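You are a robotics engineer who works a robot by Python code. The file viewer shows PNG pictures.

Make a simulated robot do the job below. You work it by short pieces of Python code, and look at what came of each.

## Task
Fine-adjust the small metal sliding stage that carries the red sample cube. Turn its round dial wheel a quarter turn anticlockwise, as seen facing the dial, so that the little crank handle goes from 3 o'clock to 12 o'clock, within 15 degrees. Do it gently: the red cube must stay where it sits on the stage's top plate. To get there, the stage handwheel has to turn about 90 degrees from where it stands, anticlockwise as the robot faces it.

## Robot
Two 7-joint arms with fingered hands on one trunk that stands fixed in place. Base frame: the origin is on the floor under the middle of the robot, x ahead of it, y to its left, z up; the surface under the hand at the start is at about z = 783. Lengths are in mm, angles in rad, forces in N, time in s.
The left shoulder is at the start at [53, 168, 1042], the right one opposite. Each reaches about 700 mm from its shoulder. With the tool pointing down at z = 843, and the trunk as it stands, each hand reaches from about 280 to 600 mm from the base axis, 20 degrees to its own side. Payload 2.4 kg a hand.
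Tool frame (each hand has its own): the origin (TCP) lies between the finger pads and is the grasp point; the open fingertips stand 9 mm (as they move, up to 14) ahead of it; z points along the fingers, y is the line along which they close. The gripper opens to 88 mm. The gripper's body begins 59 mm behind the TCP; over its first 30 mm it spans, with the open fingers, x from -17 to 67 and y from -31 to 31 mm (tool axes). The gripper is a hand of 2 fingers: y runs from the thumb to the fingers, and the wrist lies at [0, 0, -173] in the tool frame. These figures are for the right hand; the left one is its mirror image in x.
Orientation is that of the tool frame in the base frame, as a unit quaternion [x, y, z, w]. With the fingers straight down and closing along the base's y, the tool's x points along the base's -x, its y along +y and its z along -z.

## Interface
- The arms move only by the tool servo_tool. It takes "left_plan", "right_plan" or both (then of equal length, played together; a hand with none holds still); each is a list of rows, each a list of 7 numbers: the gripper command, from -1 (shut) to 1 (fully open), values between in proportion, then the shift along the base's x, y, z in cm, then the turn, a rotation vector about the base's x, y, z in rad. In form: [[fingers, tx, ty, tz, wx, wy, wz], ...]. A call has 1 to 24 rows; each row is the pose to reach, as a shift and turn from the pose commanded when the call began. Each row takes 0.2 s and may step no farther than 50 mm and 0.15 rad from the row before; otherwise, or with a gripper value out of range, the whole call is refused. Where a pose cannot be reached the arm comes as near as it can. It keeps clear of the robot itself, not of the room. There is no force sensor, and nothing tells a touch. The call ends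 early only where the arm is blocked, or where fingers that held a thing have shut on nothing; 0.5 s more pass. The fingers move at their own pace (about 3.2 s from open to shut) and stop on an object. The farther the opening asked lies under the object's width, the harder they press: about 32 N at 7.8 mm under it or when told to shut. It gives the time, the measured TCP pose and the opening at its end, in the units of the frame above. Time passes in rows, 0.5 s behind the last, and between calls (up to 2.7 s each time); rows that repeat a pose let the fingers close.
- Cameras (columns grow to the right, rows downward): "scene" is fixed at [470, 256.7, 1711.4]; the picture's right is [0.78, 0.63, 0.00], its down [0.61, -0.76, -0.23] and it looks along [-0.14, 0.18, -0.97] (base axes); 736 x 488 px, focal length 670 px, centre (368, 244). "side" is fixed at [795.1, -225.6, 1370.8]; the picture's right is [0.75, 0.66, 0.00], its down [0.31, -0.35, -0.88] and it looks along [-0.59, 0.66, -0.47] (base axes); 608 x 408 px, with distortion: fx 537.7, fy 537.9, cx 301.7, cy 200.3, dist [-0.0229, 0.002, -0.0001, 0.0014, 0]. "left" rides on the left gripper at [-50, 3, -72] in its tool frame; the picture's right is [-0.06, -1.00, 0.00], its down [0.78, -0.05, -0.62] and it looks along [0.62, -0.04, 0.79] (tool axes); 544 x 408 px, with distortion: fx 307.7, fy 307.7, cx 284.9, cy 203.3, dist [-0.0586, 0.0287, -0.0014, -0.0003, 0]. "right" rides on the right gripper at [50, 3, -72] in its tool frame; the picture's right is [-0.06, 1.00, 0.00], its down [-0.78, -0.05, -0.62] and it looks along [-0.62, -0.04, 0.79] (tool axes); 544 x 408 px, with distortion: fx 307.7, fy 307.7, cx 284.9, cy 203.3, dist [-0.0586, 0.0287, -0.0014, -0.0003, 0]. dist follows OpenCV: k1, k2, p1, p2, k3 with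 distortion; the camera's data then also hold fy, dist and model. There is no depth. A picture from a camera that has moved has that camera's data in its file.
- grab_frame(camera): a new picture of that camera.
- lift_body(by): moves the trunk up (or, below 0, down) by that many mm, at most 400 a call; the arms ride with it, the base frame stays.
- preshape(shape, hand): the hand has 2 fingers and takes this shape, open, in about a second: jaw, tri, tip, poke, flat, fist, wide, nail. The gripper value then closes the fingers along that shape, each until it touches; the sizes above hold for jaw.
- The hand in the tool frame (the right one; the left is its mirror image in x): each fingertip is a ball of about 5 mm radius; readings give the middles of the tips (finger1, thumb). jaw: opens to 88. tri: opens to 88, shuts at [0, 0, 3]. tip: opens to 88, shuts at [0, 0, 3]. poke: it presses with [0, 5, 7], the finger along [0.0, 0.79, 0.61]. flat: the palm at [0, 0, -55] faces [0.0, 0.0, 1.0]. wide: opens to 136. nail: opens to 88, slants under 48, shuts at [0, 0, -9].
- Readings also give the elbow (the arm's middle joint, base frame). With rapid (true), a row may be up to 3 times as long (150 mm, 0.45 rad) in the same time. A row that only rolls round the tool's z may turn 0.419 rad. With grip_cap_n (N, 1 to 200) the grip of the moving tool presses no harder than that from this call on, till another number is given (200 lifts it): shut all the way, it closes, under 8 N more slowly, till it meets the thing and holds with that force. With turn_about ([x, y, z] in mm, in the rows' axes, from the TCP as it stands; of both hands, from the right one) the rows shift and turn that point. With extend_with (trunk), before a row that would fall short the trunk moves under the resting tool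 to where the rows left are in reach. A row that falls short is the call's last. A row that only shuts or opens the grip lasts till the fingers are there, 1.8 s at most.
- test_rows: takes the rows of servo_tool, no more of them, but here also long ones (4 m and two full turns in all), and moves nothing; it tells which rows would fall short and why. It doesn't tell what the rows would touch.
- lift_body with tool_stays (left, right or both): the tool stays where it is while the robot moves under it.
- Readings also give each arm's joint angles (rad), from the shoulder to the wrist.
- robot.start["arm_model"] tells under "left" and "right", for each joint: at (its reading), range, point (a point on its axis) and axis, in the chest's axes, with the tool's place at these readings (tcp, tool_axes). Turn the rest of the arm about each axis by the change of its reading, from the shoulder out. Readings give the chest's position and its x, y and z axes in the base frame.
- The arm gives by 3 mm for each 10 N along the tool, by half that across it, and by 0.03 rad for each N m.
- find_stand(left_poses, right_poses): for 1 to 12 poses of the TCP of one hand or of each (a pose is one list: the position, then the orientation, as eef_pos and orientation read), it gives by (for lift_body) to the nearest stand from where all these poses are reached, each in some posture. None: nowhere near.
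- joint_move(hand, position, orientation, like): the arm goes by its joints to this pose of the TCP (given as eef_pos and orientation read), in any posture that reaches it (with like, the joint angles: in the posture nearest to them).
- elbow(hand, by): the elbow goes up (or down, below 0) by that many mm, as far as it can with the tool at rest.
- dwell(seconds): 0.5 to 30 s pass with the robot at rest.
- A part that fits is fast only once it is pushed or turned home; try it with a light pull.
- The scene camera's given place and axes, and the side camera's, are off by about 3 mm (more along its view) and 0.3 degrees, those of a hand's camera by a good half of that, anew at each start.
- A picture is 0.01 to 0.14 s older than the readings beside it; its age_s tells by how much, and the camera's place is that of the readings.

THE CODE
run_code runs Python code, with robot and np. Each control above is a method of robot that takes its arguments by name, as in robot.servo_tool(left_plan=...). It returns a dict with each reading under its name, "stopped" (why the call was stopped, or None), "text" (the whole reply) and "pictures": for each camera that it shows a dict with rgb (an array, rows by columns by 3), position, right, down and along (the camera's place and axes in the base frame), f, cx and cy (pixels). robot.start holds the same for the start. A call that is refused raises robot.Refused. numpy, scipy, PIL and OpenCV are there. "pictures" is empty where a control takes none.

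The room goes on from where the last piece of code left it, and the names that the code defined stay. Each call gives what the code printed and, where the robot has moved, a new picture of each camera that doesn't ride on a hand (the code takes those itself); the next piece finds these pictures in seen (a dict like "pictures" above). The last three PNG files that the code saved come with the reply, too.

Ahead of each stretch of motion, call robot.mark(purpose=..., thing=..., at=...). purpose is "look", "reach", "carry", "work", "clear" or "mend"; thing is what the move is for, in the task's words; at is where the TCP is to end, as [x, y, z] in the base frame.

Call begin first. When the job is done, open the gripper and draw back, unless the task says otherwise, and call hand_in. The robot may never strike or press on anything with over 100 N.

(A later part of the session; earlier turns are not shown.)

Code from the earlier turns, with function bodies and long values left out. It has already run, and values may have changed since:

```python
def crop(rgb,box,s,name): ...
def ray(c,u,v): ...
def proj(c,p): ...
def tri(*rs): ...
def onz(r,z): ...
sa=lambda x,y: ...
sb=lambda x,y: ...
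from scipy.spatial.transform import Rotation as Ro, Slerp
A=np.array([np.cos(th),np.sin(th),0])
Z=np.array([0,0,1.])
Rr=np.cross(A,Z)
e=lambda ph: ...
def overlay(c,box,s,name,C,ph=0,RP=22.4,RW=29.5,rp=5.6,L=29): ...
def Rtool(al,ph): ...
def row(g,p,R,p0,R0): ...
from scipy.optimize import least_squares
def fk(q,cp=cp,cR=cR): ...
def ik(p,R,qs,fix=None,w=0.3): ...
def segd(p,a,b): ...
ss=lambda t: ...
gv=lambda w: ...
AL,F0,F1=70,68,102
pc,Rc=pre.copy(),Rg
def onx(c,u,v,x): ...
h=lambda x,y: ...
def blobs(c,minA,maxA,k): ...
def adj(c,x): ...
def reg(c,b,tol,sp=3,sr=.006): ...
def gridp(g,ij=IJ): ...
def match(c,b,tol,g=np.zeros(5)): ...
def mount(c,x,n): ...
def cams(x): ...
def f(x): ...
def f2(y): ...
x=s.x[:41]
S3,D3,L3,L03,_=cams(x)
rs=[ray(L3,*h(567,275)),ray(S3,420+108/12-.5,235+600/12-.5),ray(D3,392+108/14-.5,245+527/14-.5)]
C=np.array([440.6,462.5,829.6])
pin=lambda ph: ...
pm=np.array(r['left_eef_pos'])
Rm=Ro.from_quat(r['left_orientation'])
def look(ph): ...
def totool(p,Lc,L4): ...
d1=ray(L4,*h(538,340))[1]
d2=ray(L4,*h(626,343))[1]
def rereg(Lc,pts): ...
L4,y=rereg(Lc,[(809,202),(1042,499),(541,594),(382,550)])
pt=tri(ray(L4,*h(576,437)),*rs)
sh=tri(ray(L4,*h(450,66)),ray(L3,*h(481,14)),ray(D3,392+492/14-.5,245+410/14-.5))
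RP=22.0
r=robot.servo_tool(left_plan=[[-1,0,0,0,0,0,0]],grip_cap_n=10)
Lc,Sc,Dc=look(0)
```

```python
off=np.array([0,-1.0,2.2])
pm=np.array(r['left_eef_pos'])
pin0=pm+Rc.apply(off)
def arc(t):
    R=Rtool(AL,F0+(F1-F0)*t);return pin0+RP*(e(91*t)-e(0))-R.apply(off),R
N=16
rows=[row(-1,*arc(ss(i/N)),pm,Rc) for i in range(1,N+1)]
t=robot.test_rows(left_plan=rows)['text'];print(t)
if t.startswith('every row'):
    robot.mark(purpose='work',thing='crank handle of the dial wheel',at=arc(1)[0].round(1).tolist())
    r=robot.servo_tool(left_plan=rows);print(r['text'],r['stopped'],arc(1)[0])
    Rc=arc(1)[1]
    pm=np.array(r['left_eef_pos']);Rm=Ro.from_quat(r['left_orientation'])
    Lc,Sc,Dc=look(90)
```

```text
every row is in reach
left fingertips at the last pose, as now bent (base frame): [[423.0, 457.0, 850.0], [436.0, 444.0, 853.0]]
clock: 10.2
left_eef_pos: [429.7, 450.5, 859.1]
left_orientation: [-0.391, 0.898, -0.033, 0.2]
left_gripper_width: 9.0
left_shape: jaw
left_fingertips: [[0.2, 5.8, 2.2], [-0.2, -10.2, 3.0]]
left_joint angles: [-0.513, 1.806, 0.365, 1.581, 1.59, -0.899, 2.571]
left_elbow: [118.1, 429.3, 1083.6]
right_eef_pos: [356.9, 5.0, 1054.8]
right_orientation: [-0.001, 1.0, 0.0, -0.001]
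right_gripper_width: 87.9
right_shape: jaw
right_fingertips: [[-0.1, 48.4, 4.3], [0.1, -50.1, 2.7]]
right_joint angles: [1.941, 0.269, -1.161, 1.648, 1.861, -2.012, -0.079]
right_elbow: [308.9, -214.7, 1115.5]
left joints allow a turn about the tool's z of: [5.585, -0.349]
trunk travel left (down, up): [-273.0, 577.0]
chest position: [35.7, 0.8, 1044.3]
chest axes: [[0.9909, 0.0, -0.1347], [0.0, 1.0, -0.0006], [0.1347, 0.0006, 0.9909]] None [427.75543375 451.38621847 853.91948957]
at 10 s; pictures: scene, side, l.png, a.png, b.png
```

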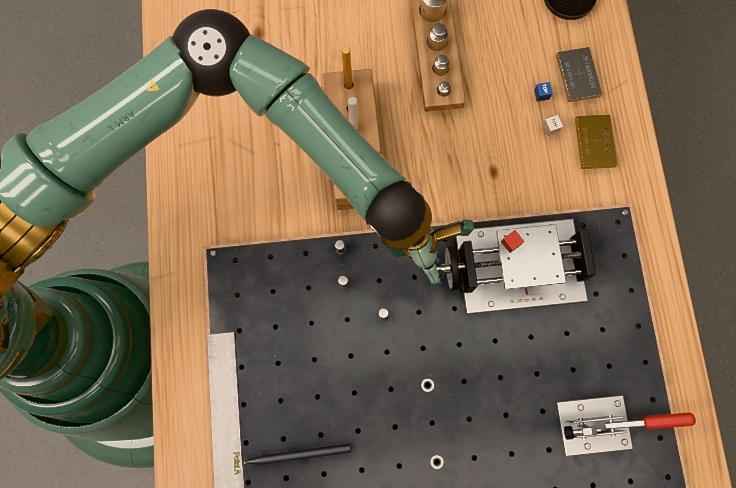

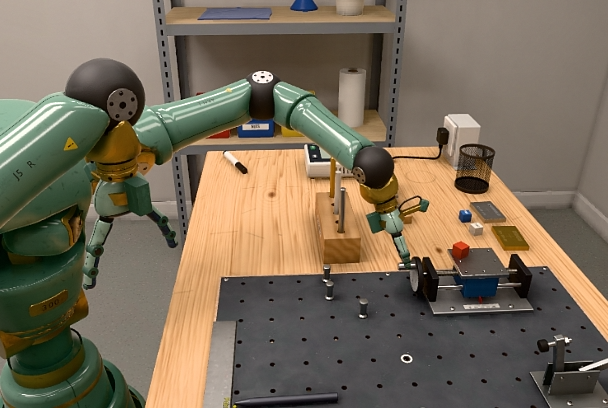

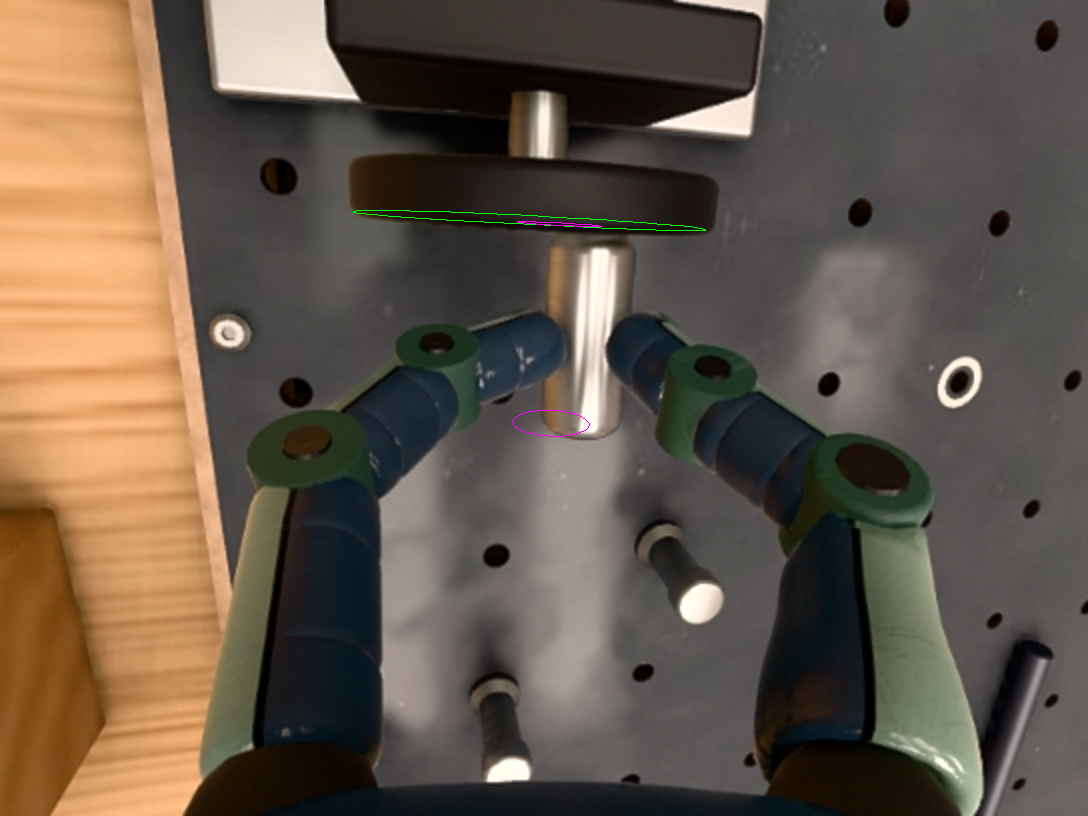

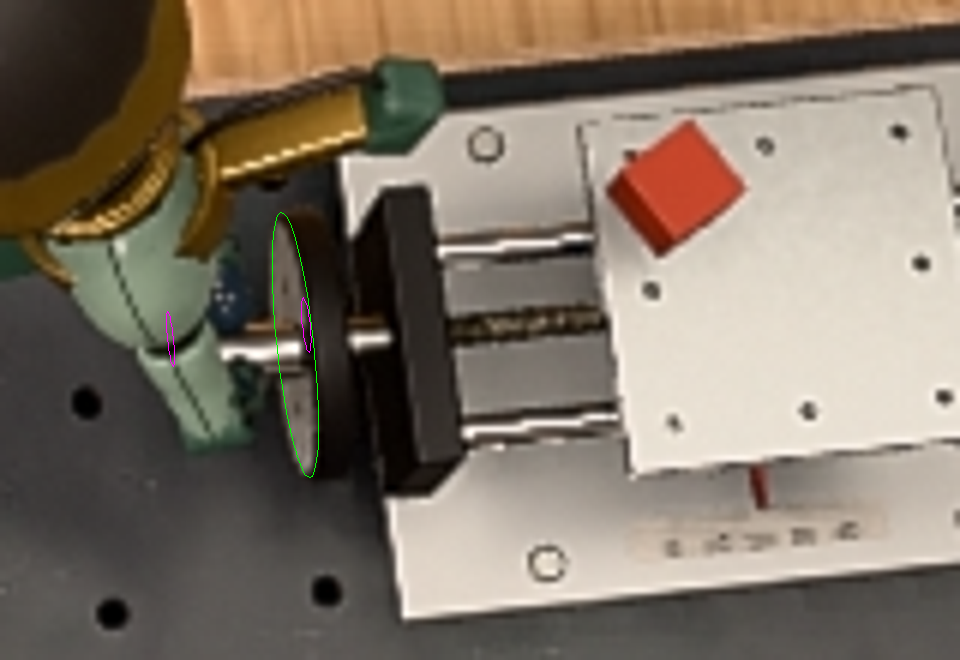

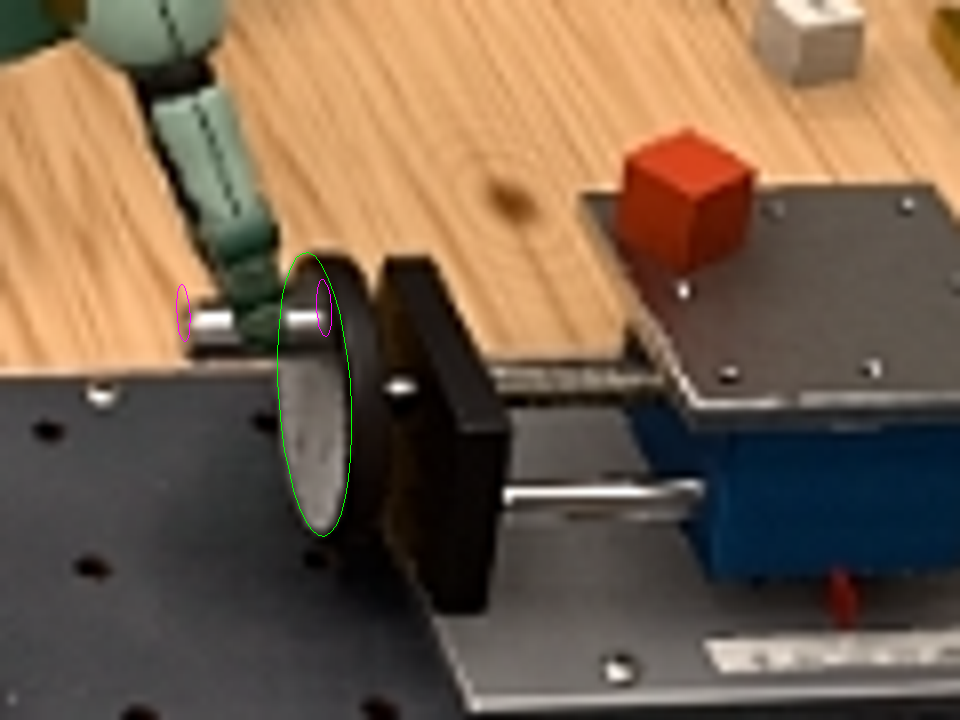

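```python
L5,y=rereg(Lc,[(279,176),(897,12),(1047,35),(860,212),(999,223),(829,383),(1073,380),(496,555),(643,672),(1031,508),(994,620)])
def ang(c,uv,a):
    phs=np.arange(40,140,.25);q=proj(c,np.array([C+RP*e(p)-a*A for p in phs]));d=np.linalg.norm(q-uv,axis=1);return phs[d.argmin()],d.min().round(1)
print(ang(L5,h(582,425),30),ang(L5,h(592,240),1),ang(Sc,(400+290/6-.5,210+344/6-.5),4),ang(Dc,(375+200/8-.5,225+329/8-.5),27))
print(Rm.inv().apply(pin(80)-pm),totool(pin(80),Lc,L5),(Rm*Rc.inv()).as_rotvec())
```

```text
11 [ 0.152   0.0786 -0.7694  0.003  -0.0008  0.002 ] 4.493508642921906
(np.float64(76.75), np.float64(0.3)) (np.float64(77.5), np.float64(2.2)) (np.float64(79.75), np.float64(0.0)) (np.float64(76.5), np.float64(0.3))
[ 3.58248258 -1.31281808  7.54295824] [ 3.72248095 -1.53319073  6.62223568] [-0.00608844 -0.00501813 -0.00436837]
at 10 s; pictures: none, as the robot has not moved
```

```python
d=-2.8*Rr-1.0*Z
rows=[row(gv(12.5),d*t,Rc,np.zeros(3),Rc) for t in (0.05,.2,.45,.7,.9,1)]
robot.mark(purpose='work',thing='crank handle of the dial wheel',at=(arc(1)[0]+d).round(1).tolist())
r=robot.servo_tool(left_plan=rows);print(r['text'],r['stopped'],arc(1)[0]+d)
pm=np.array(r['left_eef_pos']);Rm=Ro.from_quat(r['left_orientation'])
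Lc,Sc,Dc=look(90)
```

```text
clock: 11.9
left_eef_pos: [426.8, 452.7, 854.3]
left_orientation: [-0.39, 0.899, -0.032, 0.198]
left_gripper_width: 12.6
left_shape: jaw
left_fingertips: [[0.1, 8.1, 2.0], [-0.2, -11.3, 3.2]]
left_joint angles: [-0.506, 1.794, 0.36, 1.581, 1.581, -0.902, 2.564]
left_elbow: [115.5, 430.7, 1078.7]
right_eef_pos: [356.9, 5.4, 1054.8]
right_orientation: [-0.001, 1.0, 0.0, -0.001]
right_gripper_width: 87.9
right_shape: jaw
right_fingertips: [[-0.1, 48.4, 4.3], [0.1, -50.1, 2.7]]
right_joint angles: [1.941, 0.269, -1.161, 1.648, 1.862, -2.012, -0.079]
right_elbow: [308.9, -214.7, 1115.5]
left joints allow a turn about the tool's z of: [5.585, -0.349]
trunk travel left (down, up): [-273.0, 577.0]
chest position: [35.8, 1.2, 1044.2]
chest axes: [[0.9909, -0.0002, -0.1348], [0.0, 1.0, -0.001], [0.1348, 0.001, 0.9909]] None [425.7720822  453.36265887 852.91948957]
at 12 s; pictures: scene, side, l.png, a.png, b.png
```

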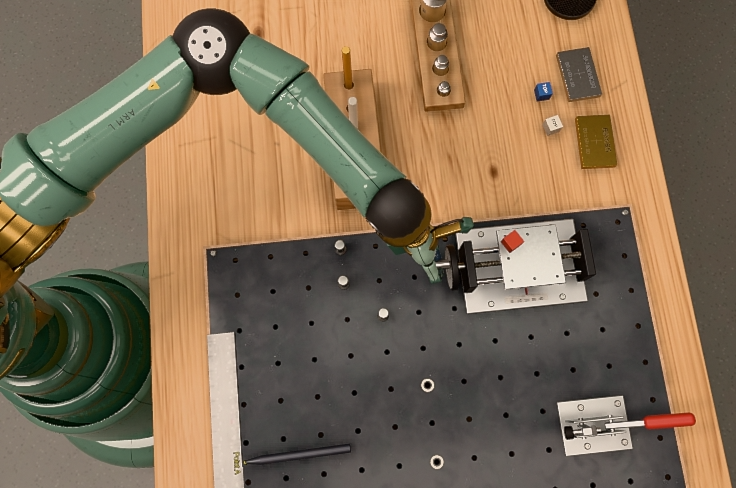

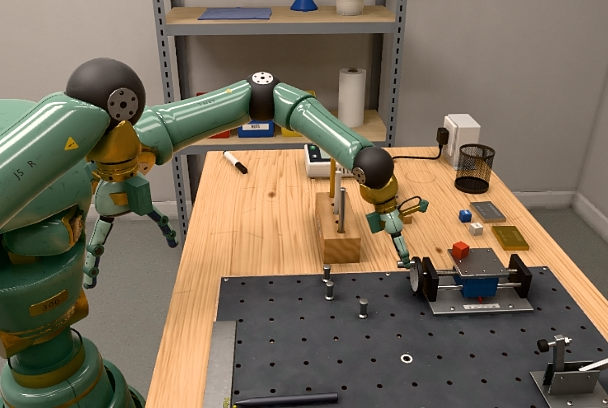

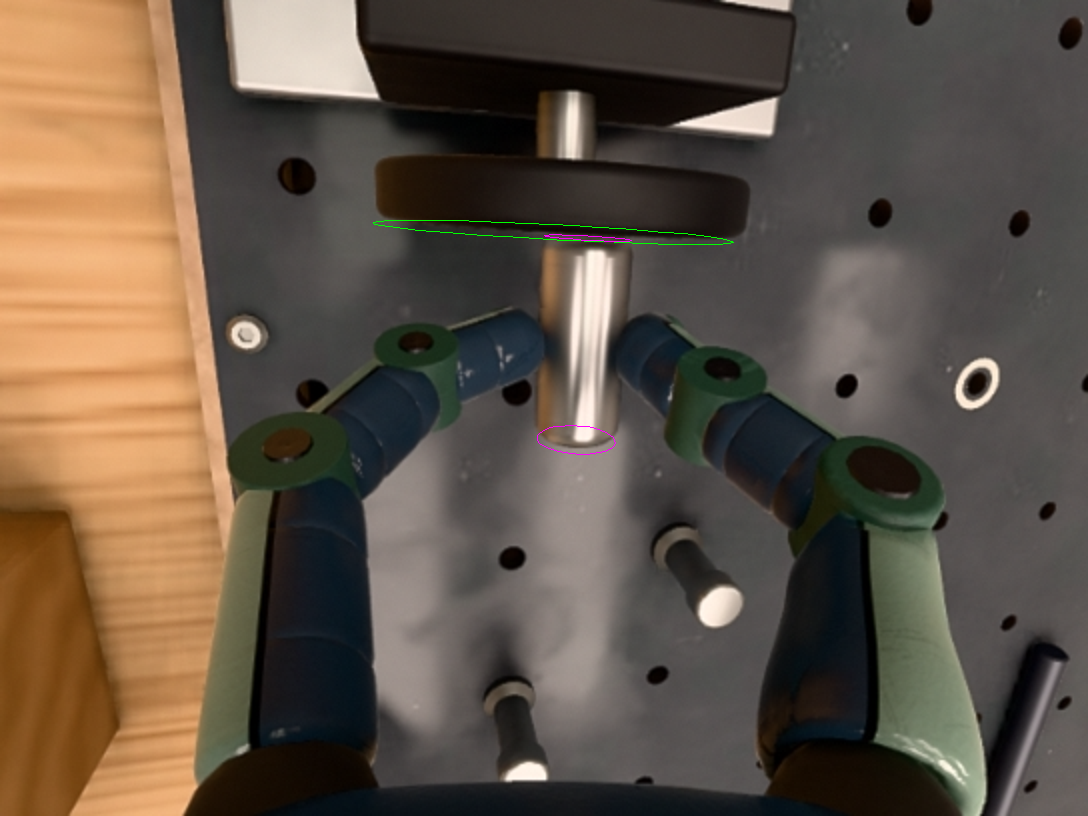

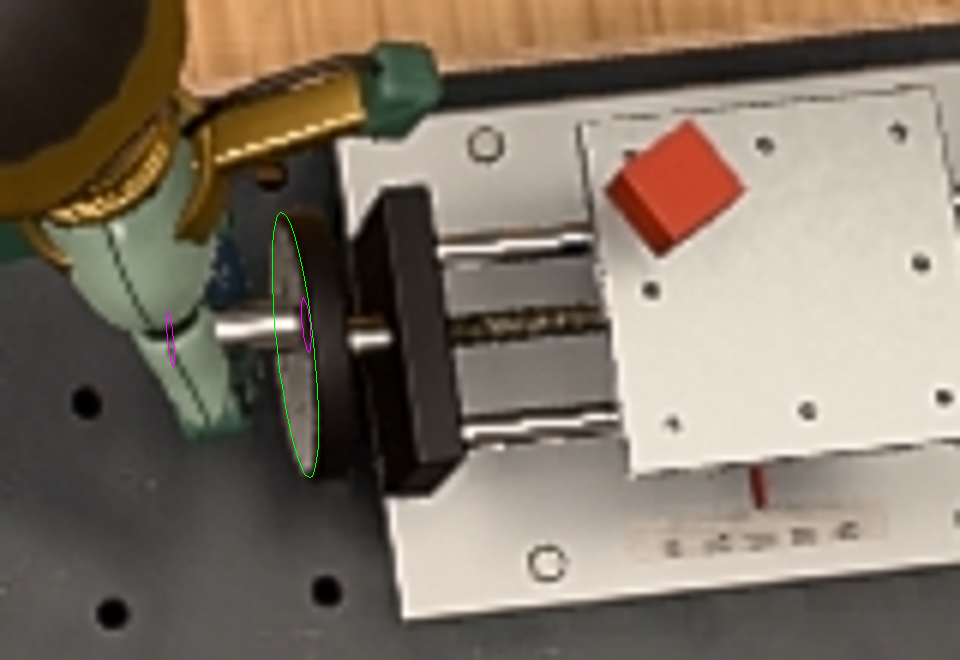

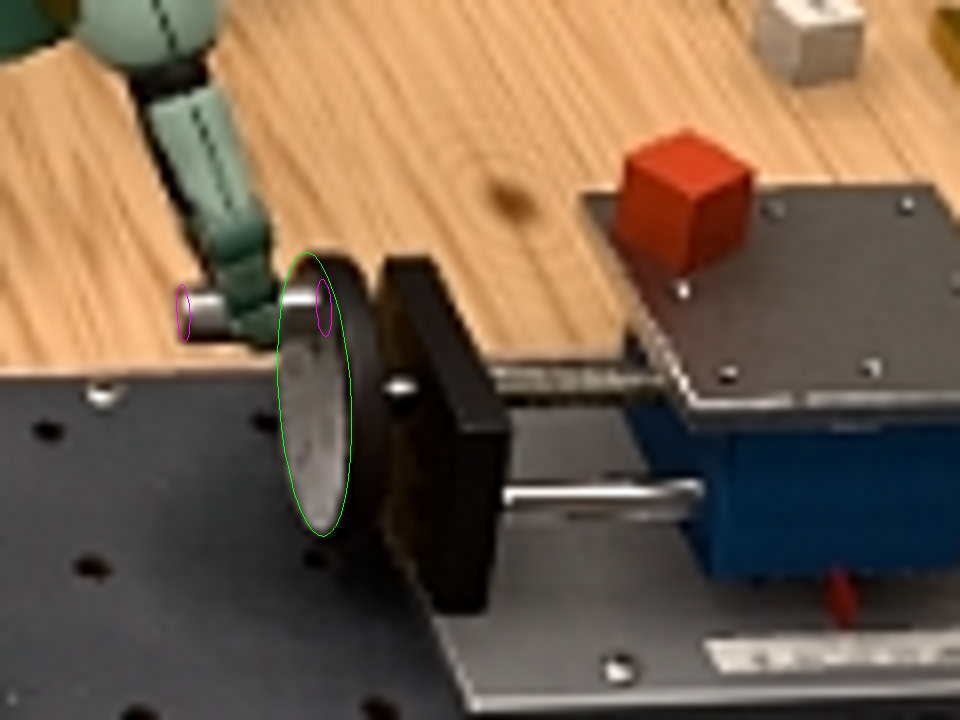

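```python
d=115*Z-45*A
robot.mark(purpose='clear',thing='crank handle of the dial wheel',at=(pm+d).round(1).tolist())
rows=[[gv(25),0,0,0,0,0,0]]+[row(1,d*ss(i/10),Rc,np.zeros(3),Rc) for i in range(1,11)]
t=robot.test_rows(left_plan=rows)['text'];print(t)
if t.startswith('every row'):
    r=robot.servo_tool(left_plan=rows);print(r['text'],r['stopped'])
    Lc,Sc,Dc=look(90)
```

```text
every row is in reach
left fingertips at the last pose, as now bent (base frame): [[388.0, 427.0, 964.0], [402.0, 414.0, 968.0]]
clock: 15.2
left_eef_pos: [393.8, 421.2, 968.7]
left_orientation: [-0.391, 0.899, -0.03, 0.197]
left_gripper_width: 87.8
left_shape: jaw
left_fingertips: [[0.0, 48.7, 3.7], [0.5, -50.4, 2.3]]
left_joint angles: [-0.051, 1.656, 0.431, 1.782, 1.51, -1.44, 2.635]
left_elbow: [81.6, 436.7, 1068.2]
right_eef_pos: [356.9, 5.5, 1054.9]
right_orientation: [-0.001, 1.0, -0.001, -0.001]
right_gripper_width: 87.9
right_shape: jaw
right_fingertips: [[-0.1, 48.4, 4.3], [0.1, -50.1, 2.7]]
right_joint angles: [1.939, 0.271, -1.161, 1.649, 1.862, -2.012, -0.08]
right_elbow: [310.6, -219.6, 1115.9]
left joints allow a turn about the tool's z of: [5.585, -0.349]
trunk travel left (down, up): [-273.0, 577.0]
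chest position: [36.1, 1.4, 1042.8]
chest axes: [[0.9909, -0.0002, -0.1348], [0.0, 1.0, -0.0016], [0.1348, 0.0016, 0.9909]] None
at 15 s; pictures: scene, side, l.png, a.png, b.png
```

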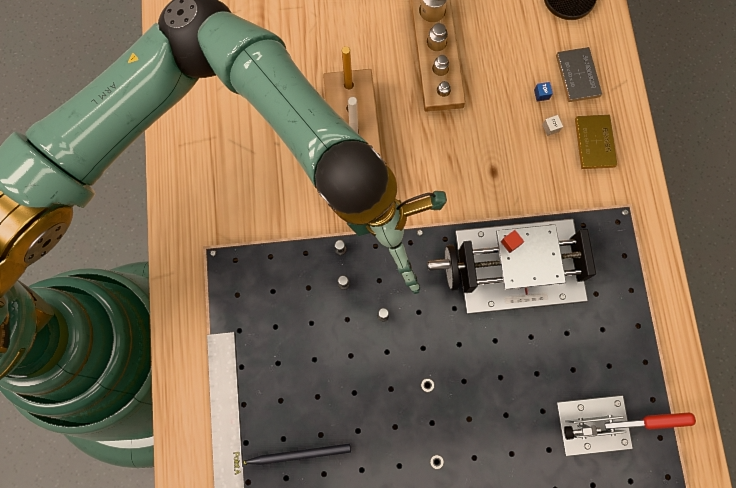

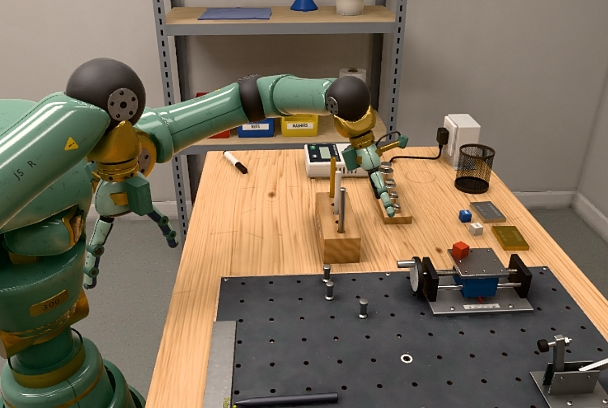

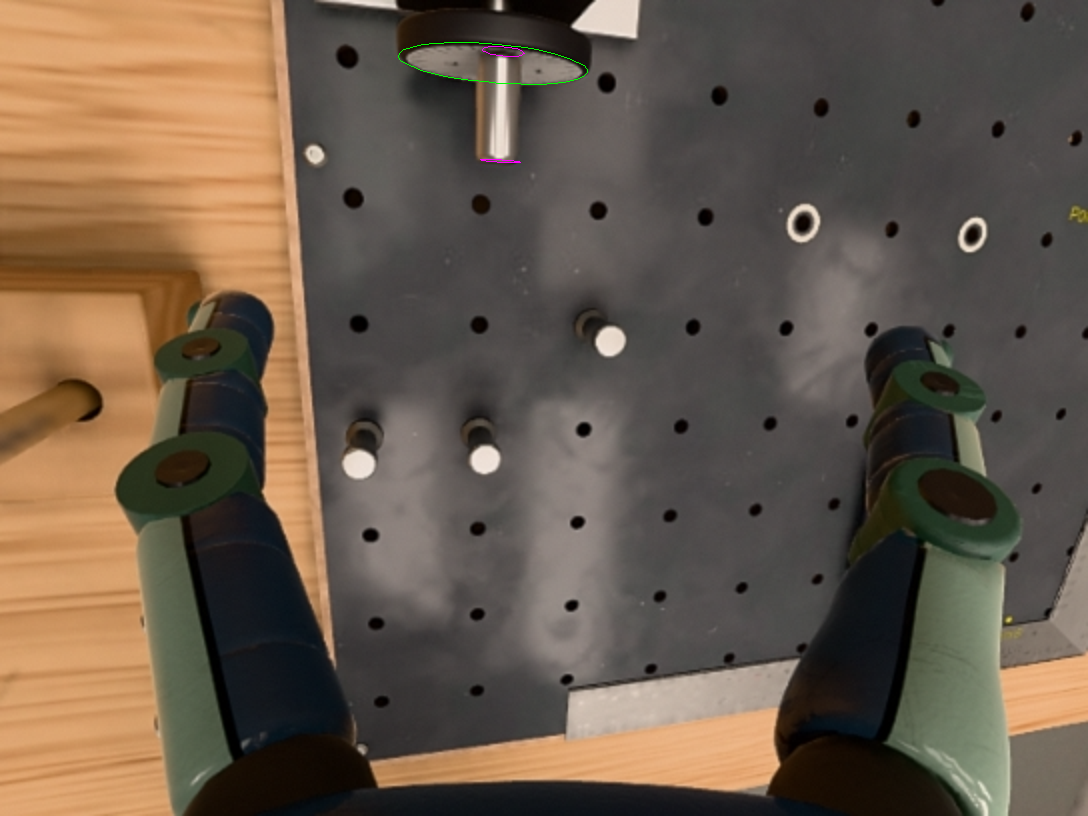

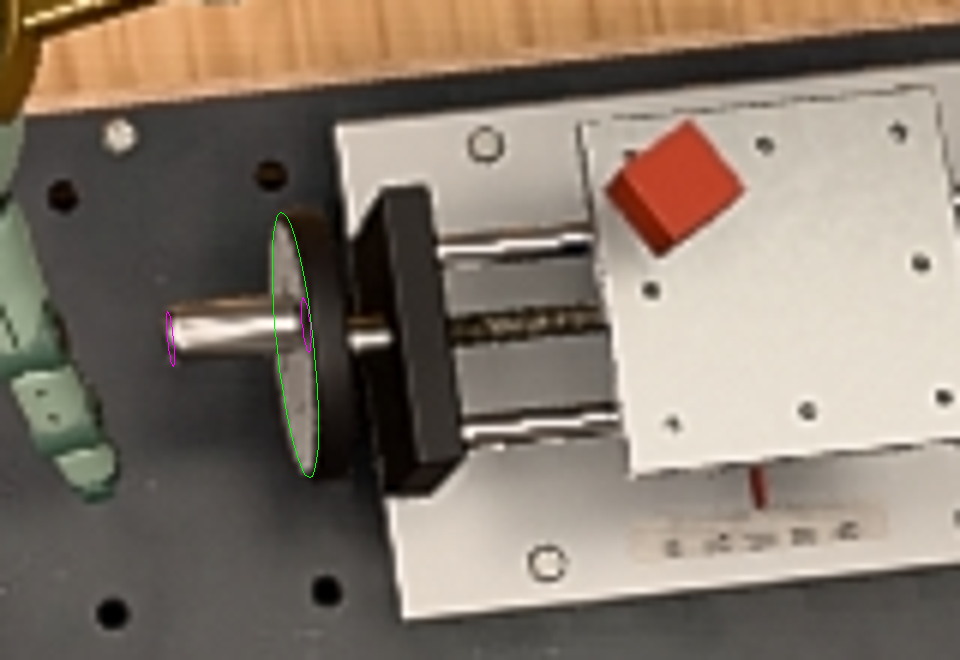

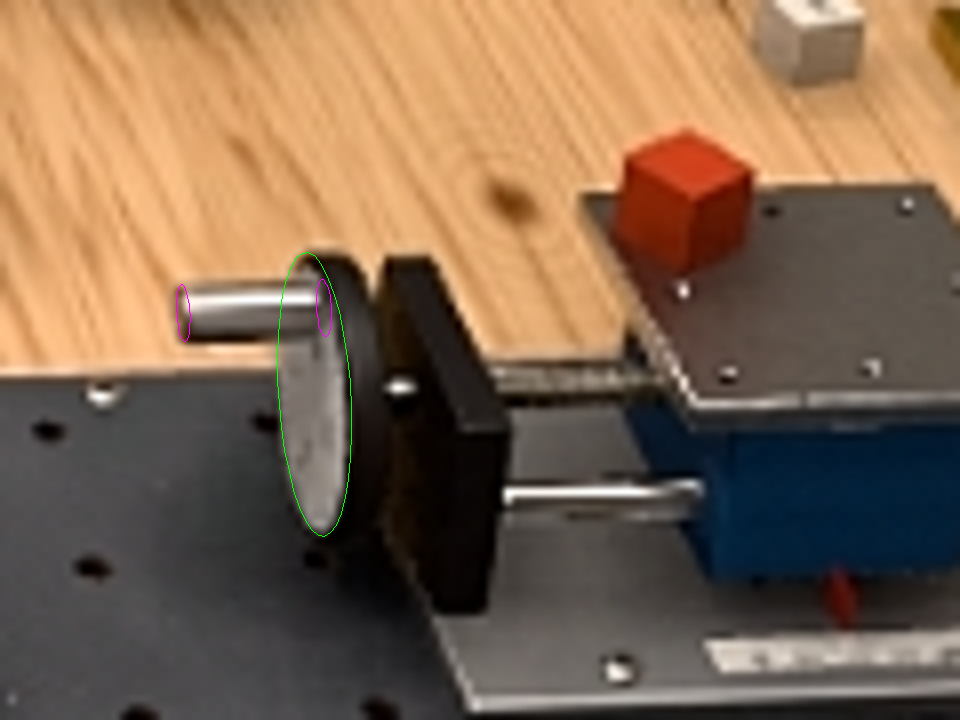

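Request:
hand_in()

```text
Handed in.
```

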